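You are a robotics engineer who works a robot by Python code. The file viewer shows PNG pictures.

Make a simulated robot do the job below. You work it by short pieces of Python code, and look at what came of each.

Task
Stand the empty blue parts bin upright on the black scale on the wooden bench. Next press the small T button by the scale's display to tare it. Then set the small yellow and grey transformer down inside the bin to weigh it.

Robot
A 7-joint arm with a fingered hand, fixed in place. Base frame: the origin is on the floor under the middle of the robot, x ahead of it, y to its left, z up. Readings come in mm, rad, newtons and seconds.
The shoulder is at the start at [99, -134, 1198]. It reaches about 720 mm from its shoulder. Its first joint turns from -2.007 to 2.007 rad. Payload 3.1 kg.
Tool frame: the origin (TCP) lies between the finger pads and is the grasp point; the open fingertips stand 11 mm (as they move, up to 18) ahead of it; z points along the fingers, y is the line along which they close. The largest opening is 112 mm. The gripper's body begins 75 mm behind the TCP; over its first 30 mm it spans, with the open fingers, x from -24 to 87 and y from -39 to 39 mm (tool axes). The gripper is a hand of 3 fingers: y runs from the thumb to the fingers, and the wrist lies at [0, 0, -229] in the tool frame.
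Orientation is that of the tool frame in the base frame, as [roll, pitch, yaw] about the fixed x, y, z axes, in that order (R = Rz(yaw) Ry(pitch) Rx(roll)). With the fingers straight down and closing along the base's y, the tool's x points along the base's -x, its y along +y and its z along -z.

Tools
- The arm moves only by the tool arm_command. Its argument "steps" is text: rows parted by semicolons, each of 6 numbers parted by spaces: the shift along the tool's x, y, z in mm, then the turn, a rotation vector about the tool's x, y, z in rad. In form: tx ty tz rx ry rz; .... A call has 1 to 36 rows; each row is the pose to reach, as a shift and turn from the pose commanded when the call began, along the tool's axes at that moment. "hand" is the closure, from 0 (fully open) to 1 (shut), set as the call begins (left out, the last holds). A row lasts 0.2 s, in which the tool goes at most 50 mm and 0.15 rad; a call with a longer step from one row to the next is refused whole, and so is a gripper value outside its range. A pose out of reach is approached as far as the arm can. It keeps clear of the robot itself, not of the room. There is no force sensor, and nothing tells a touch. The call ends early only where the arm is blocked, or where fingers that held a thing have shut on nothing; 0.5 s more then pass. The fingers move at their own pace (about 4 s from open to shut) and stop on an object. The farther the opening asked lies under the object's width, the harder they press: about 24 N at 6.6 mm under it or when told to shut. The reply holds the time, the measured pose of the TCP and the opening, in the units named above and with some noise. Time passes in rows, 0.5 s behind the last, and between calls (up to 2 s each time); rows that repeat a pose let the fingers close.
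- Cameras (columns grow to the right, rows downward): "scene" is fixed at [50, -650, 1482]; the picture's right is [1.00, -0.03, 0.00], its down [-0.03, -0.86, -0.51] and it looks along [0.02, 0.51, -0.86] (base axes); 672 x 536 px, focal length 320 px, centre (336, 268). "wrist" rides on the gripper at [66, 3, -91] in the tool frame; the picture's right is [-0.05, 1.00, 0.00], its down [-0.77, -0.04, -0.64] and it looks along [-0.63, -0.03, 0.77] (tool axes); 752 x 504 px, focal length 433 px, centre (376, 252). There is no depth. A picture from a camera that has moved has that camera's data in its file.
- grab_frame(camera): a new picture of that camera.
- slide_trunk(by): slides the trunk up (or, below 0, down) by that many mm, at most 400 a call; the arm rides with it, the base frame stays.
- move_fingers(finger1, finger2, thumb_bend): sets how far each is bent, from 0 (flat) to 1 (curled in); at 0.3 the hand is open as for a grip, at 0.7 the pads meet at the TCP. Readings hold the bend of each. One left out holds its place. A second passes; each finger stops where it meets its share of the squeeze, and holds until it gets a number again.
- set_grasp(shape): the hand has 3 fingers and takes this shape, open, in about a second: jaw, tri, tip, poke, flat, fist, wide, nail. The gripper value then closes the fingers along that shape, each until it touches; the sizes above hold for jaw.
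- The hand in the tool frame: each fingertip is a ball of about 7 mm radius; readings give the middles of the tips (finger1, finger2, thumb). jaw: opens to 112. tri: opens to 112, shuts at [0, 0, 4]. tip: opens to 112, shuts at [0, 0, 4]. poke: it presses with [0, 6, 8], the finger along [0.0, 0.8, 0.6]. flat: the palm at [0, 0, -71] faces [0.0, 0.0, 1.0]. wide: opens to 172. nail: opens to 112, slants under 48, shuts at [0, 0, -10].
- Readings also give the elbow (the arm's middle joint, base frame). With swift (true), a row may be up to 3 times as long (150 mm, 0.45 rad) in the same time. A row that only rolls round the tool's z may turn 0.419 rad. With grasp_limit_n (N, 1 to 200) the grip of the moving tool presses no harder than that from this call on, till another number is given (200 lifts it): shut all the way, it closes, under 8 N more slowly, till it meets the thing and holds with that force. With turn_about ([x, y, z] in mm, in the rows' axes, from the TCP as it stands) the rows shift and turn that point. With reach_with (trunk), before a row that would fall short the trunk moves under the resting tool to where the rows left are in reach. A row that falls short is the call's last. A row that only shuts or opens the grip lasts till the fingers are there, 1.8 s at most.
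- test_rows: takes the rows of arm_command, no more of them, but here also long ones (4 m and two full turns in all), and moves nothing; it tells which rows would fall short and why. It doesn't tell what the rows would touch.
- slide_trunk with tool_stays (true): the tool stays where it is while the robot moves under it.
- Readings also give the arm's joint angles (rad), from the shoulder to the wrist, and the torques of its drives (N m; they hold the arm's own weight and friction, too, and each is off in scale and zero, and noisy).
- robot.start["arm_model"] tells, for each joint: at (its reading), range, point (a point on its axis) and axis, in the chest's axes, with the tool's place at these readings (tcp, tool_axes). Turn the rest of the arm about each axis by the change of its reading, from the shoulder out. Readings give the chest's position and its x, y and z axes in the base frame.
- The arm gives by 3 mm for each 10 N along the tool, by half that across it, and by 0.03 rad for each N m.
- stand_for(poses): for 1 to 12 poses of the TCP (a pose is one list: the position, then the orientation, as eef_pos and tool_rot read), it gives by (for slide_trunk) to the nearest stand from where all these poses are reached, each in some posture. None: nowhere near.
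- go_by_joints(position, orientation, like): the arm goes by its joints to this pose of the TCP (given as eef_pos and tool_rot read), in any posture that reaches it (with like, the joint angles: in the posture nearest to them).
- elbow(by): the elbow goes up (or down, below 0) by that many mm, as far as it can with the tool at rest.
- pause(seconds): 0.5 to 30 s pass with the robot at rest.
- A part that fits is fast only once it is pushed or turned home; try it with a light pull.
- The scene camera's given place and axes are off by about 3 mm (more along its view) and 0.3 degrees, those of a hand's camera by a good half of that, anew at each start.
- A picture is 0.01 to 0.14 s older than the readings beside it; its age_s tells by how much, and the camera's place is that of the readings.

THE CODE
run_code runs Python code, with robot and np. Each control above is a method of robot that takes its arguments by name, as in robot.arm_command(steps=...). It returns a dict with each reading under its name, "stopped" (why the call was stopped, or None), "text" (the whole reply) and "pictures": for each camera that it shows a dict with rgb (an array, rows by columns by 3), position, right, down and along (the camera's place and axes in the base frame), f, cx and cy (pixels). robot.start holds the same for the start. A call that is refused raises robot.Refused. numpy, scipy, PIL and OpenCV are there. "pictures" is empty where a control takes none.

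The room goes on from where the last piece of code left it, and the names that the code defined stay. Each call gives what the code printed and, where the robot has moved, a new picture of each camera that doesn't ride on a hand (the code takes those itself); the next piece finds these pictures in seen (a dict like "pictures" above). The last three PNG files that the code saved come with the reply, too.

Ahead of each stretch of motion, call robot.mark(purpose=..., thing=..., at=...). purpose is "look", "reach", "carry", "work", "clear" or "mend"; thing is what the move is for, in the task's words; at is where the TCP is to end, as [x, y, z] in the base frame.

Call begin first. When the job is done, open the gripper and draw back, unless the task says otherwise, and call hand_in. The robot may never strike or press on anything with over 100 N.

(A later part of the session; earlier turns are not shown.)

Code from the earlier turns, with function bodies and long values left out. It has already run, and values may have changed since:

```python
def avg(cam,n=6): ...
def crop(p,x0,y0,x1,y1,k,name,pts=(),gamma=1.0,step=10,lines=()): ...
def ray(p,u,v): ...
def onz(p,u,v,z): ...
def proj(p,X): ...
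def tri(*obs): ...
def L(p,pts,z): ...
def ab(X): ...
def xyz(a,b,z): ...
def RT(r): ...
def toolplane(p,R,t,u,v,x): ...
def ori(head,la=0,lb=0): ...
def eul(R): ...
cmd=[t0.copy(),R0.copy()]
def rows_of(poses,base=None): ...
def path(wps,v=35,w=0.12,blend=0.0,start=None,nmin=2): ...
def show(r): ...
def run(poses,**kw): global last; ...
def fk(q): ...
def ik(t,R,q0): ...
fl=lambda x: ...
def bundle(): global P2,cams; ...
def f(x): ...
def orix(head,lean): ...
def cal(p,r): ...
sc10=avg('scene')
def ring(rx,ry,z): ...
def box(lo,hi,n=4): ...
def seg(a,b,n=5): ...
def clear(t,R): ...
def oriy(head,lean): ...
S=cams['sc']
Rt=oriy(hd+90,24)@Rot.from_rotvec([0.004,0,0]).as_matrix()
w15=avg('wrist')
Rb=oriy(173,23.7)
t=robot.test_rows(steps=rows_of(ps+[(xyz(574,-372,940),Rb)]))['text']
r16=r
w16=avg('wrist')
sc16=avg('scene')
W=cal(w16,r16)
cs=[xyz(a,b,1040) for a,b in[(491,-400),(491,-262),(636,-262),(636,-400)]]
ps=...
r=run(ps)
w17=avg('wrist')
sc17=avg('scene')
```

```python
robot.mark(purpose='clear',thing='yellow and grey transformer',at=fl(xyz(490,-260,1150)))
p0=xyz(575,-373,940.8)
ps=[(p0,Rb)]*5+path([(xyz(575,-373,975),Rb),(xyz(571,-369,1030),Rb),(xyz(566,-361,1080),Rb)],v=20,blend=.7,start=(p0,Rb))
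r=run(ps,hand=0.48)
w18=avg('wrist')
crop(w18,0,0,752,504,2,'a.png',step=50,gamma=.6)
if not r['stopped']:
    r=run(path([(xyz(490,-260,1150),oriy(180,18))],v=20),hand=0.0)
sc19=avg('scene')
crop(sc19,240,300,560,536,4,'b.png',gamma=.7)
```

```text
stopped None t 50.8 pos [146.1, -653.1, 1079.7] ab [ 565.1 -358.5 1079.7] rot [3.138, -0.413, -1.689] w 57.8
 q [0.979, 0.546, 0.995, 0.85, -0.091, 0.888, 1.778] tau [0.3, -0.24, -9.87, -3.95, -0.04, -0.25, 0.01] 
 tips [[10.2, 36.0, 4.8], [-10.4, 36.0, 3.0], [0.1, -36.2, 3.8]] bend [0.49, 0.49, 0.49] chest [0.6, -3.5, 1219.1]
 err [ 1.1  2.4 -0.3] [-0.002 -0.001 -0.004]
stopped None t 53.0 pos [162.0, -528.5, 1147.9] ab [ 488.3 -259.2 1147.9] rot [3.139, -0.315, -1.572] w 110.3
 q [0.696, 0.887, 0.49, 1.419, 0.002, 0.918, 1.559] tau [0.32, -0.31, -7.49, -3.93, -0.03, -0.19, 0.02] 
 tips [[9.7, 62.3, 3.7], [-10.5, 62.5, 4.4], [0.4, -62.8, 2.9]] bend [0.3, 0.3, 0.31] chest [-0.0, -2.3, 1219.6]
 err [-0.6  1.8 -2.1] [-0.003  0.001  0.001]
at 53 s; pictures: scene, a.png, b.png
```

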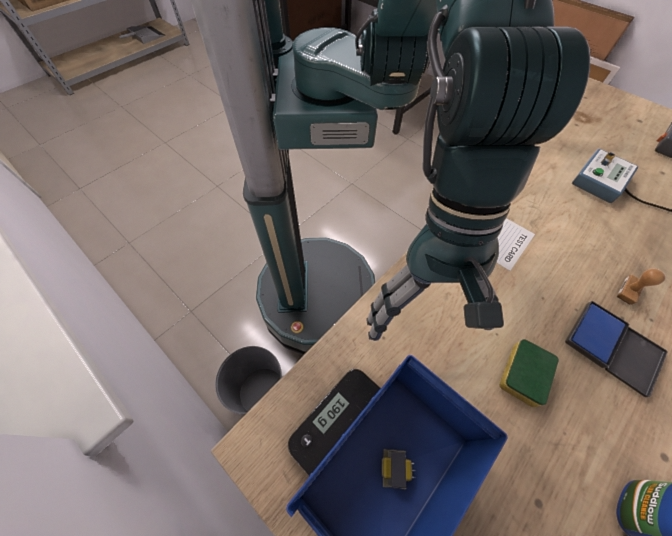

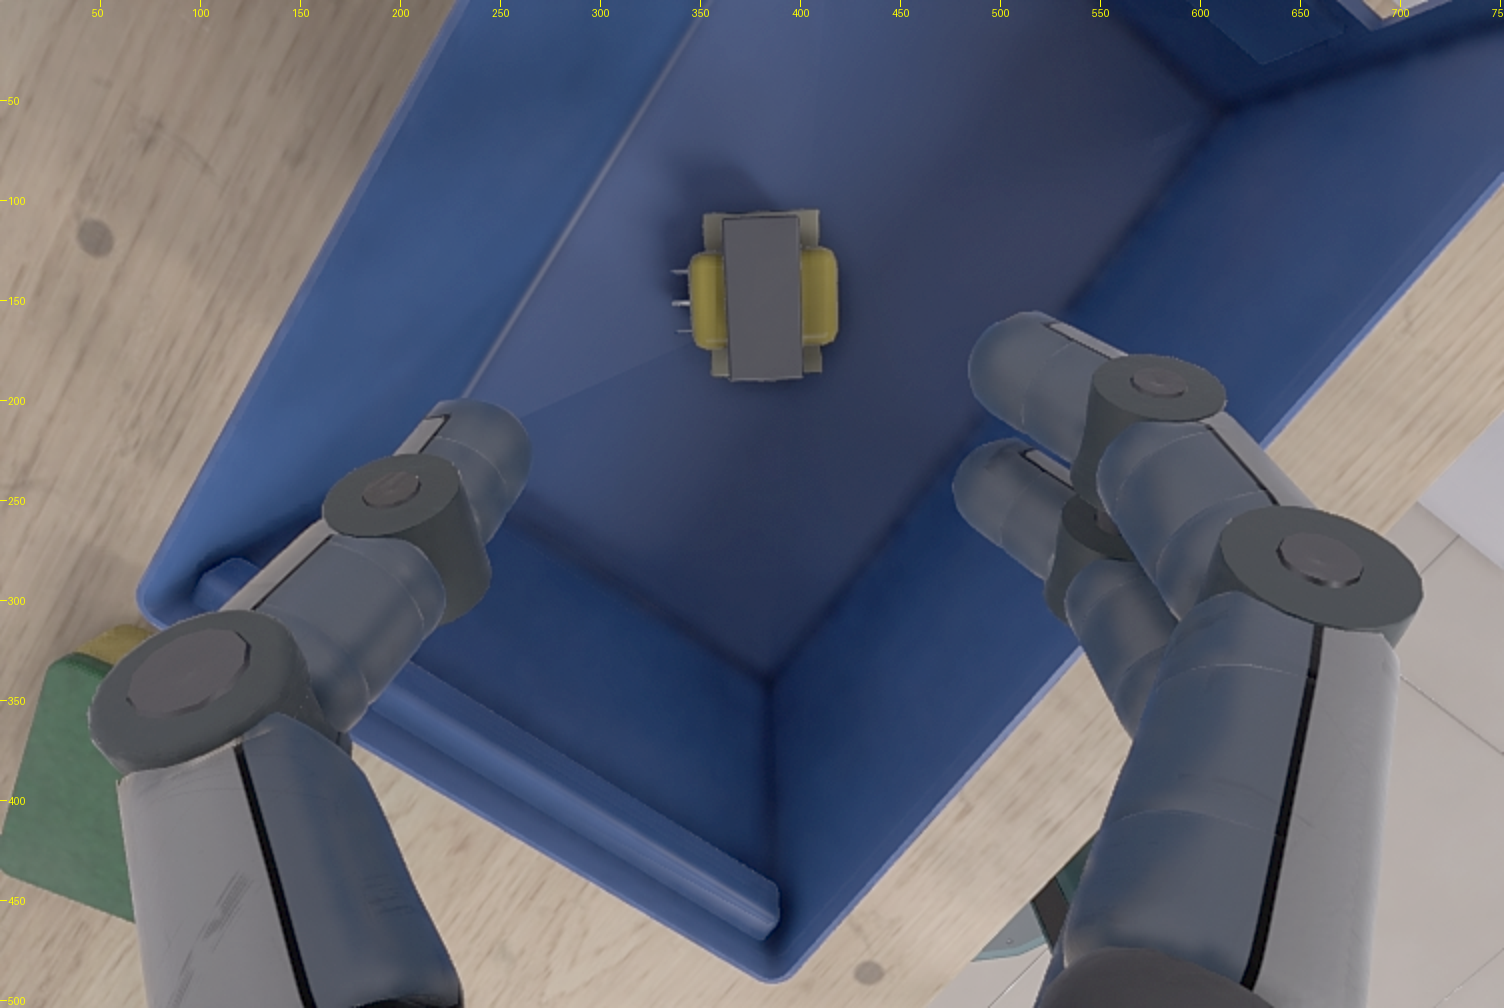

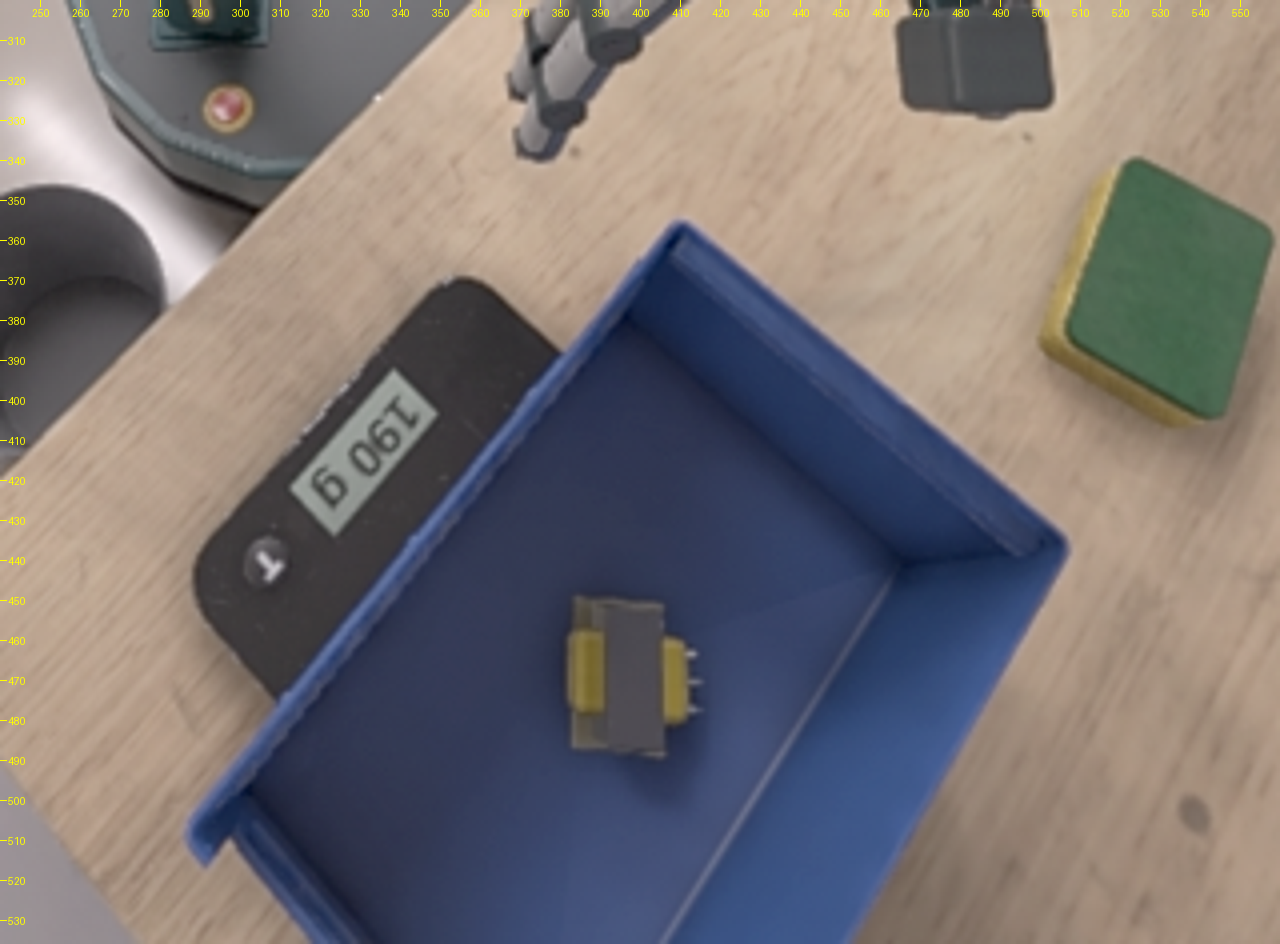

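Request:
hand_in()

```text
Handed in.
```

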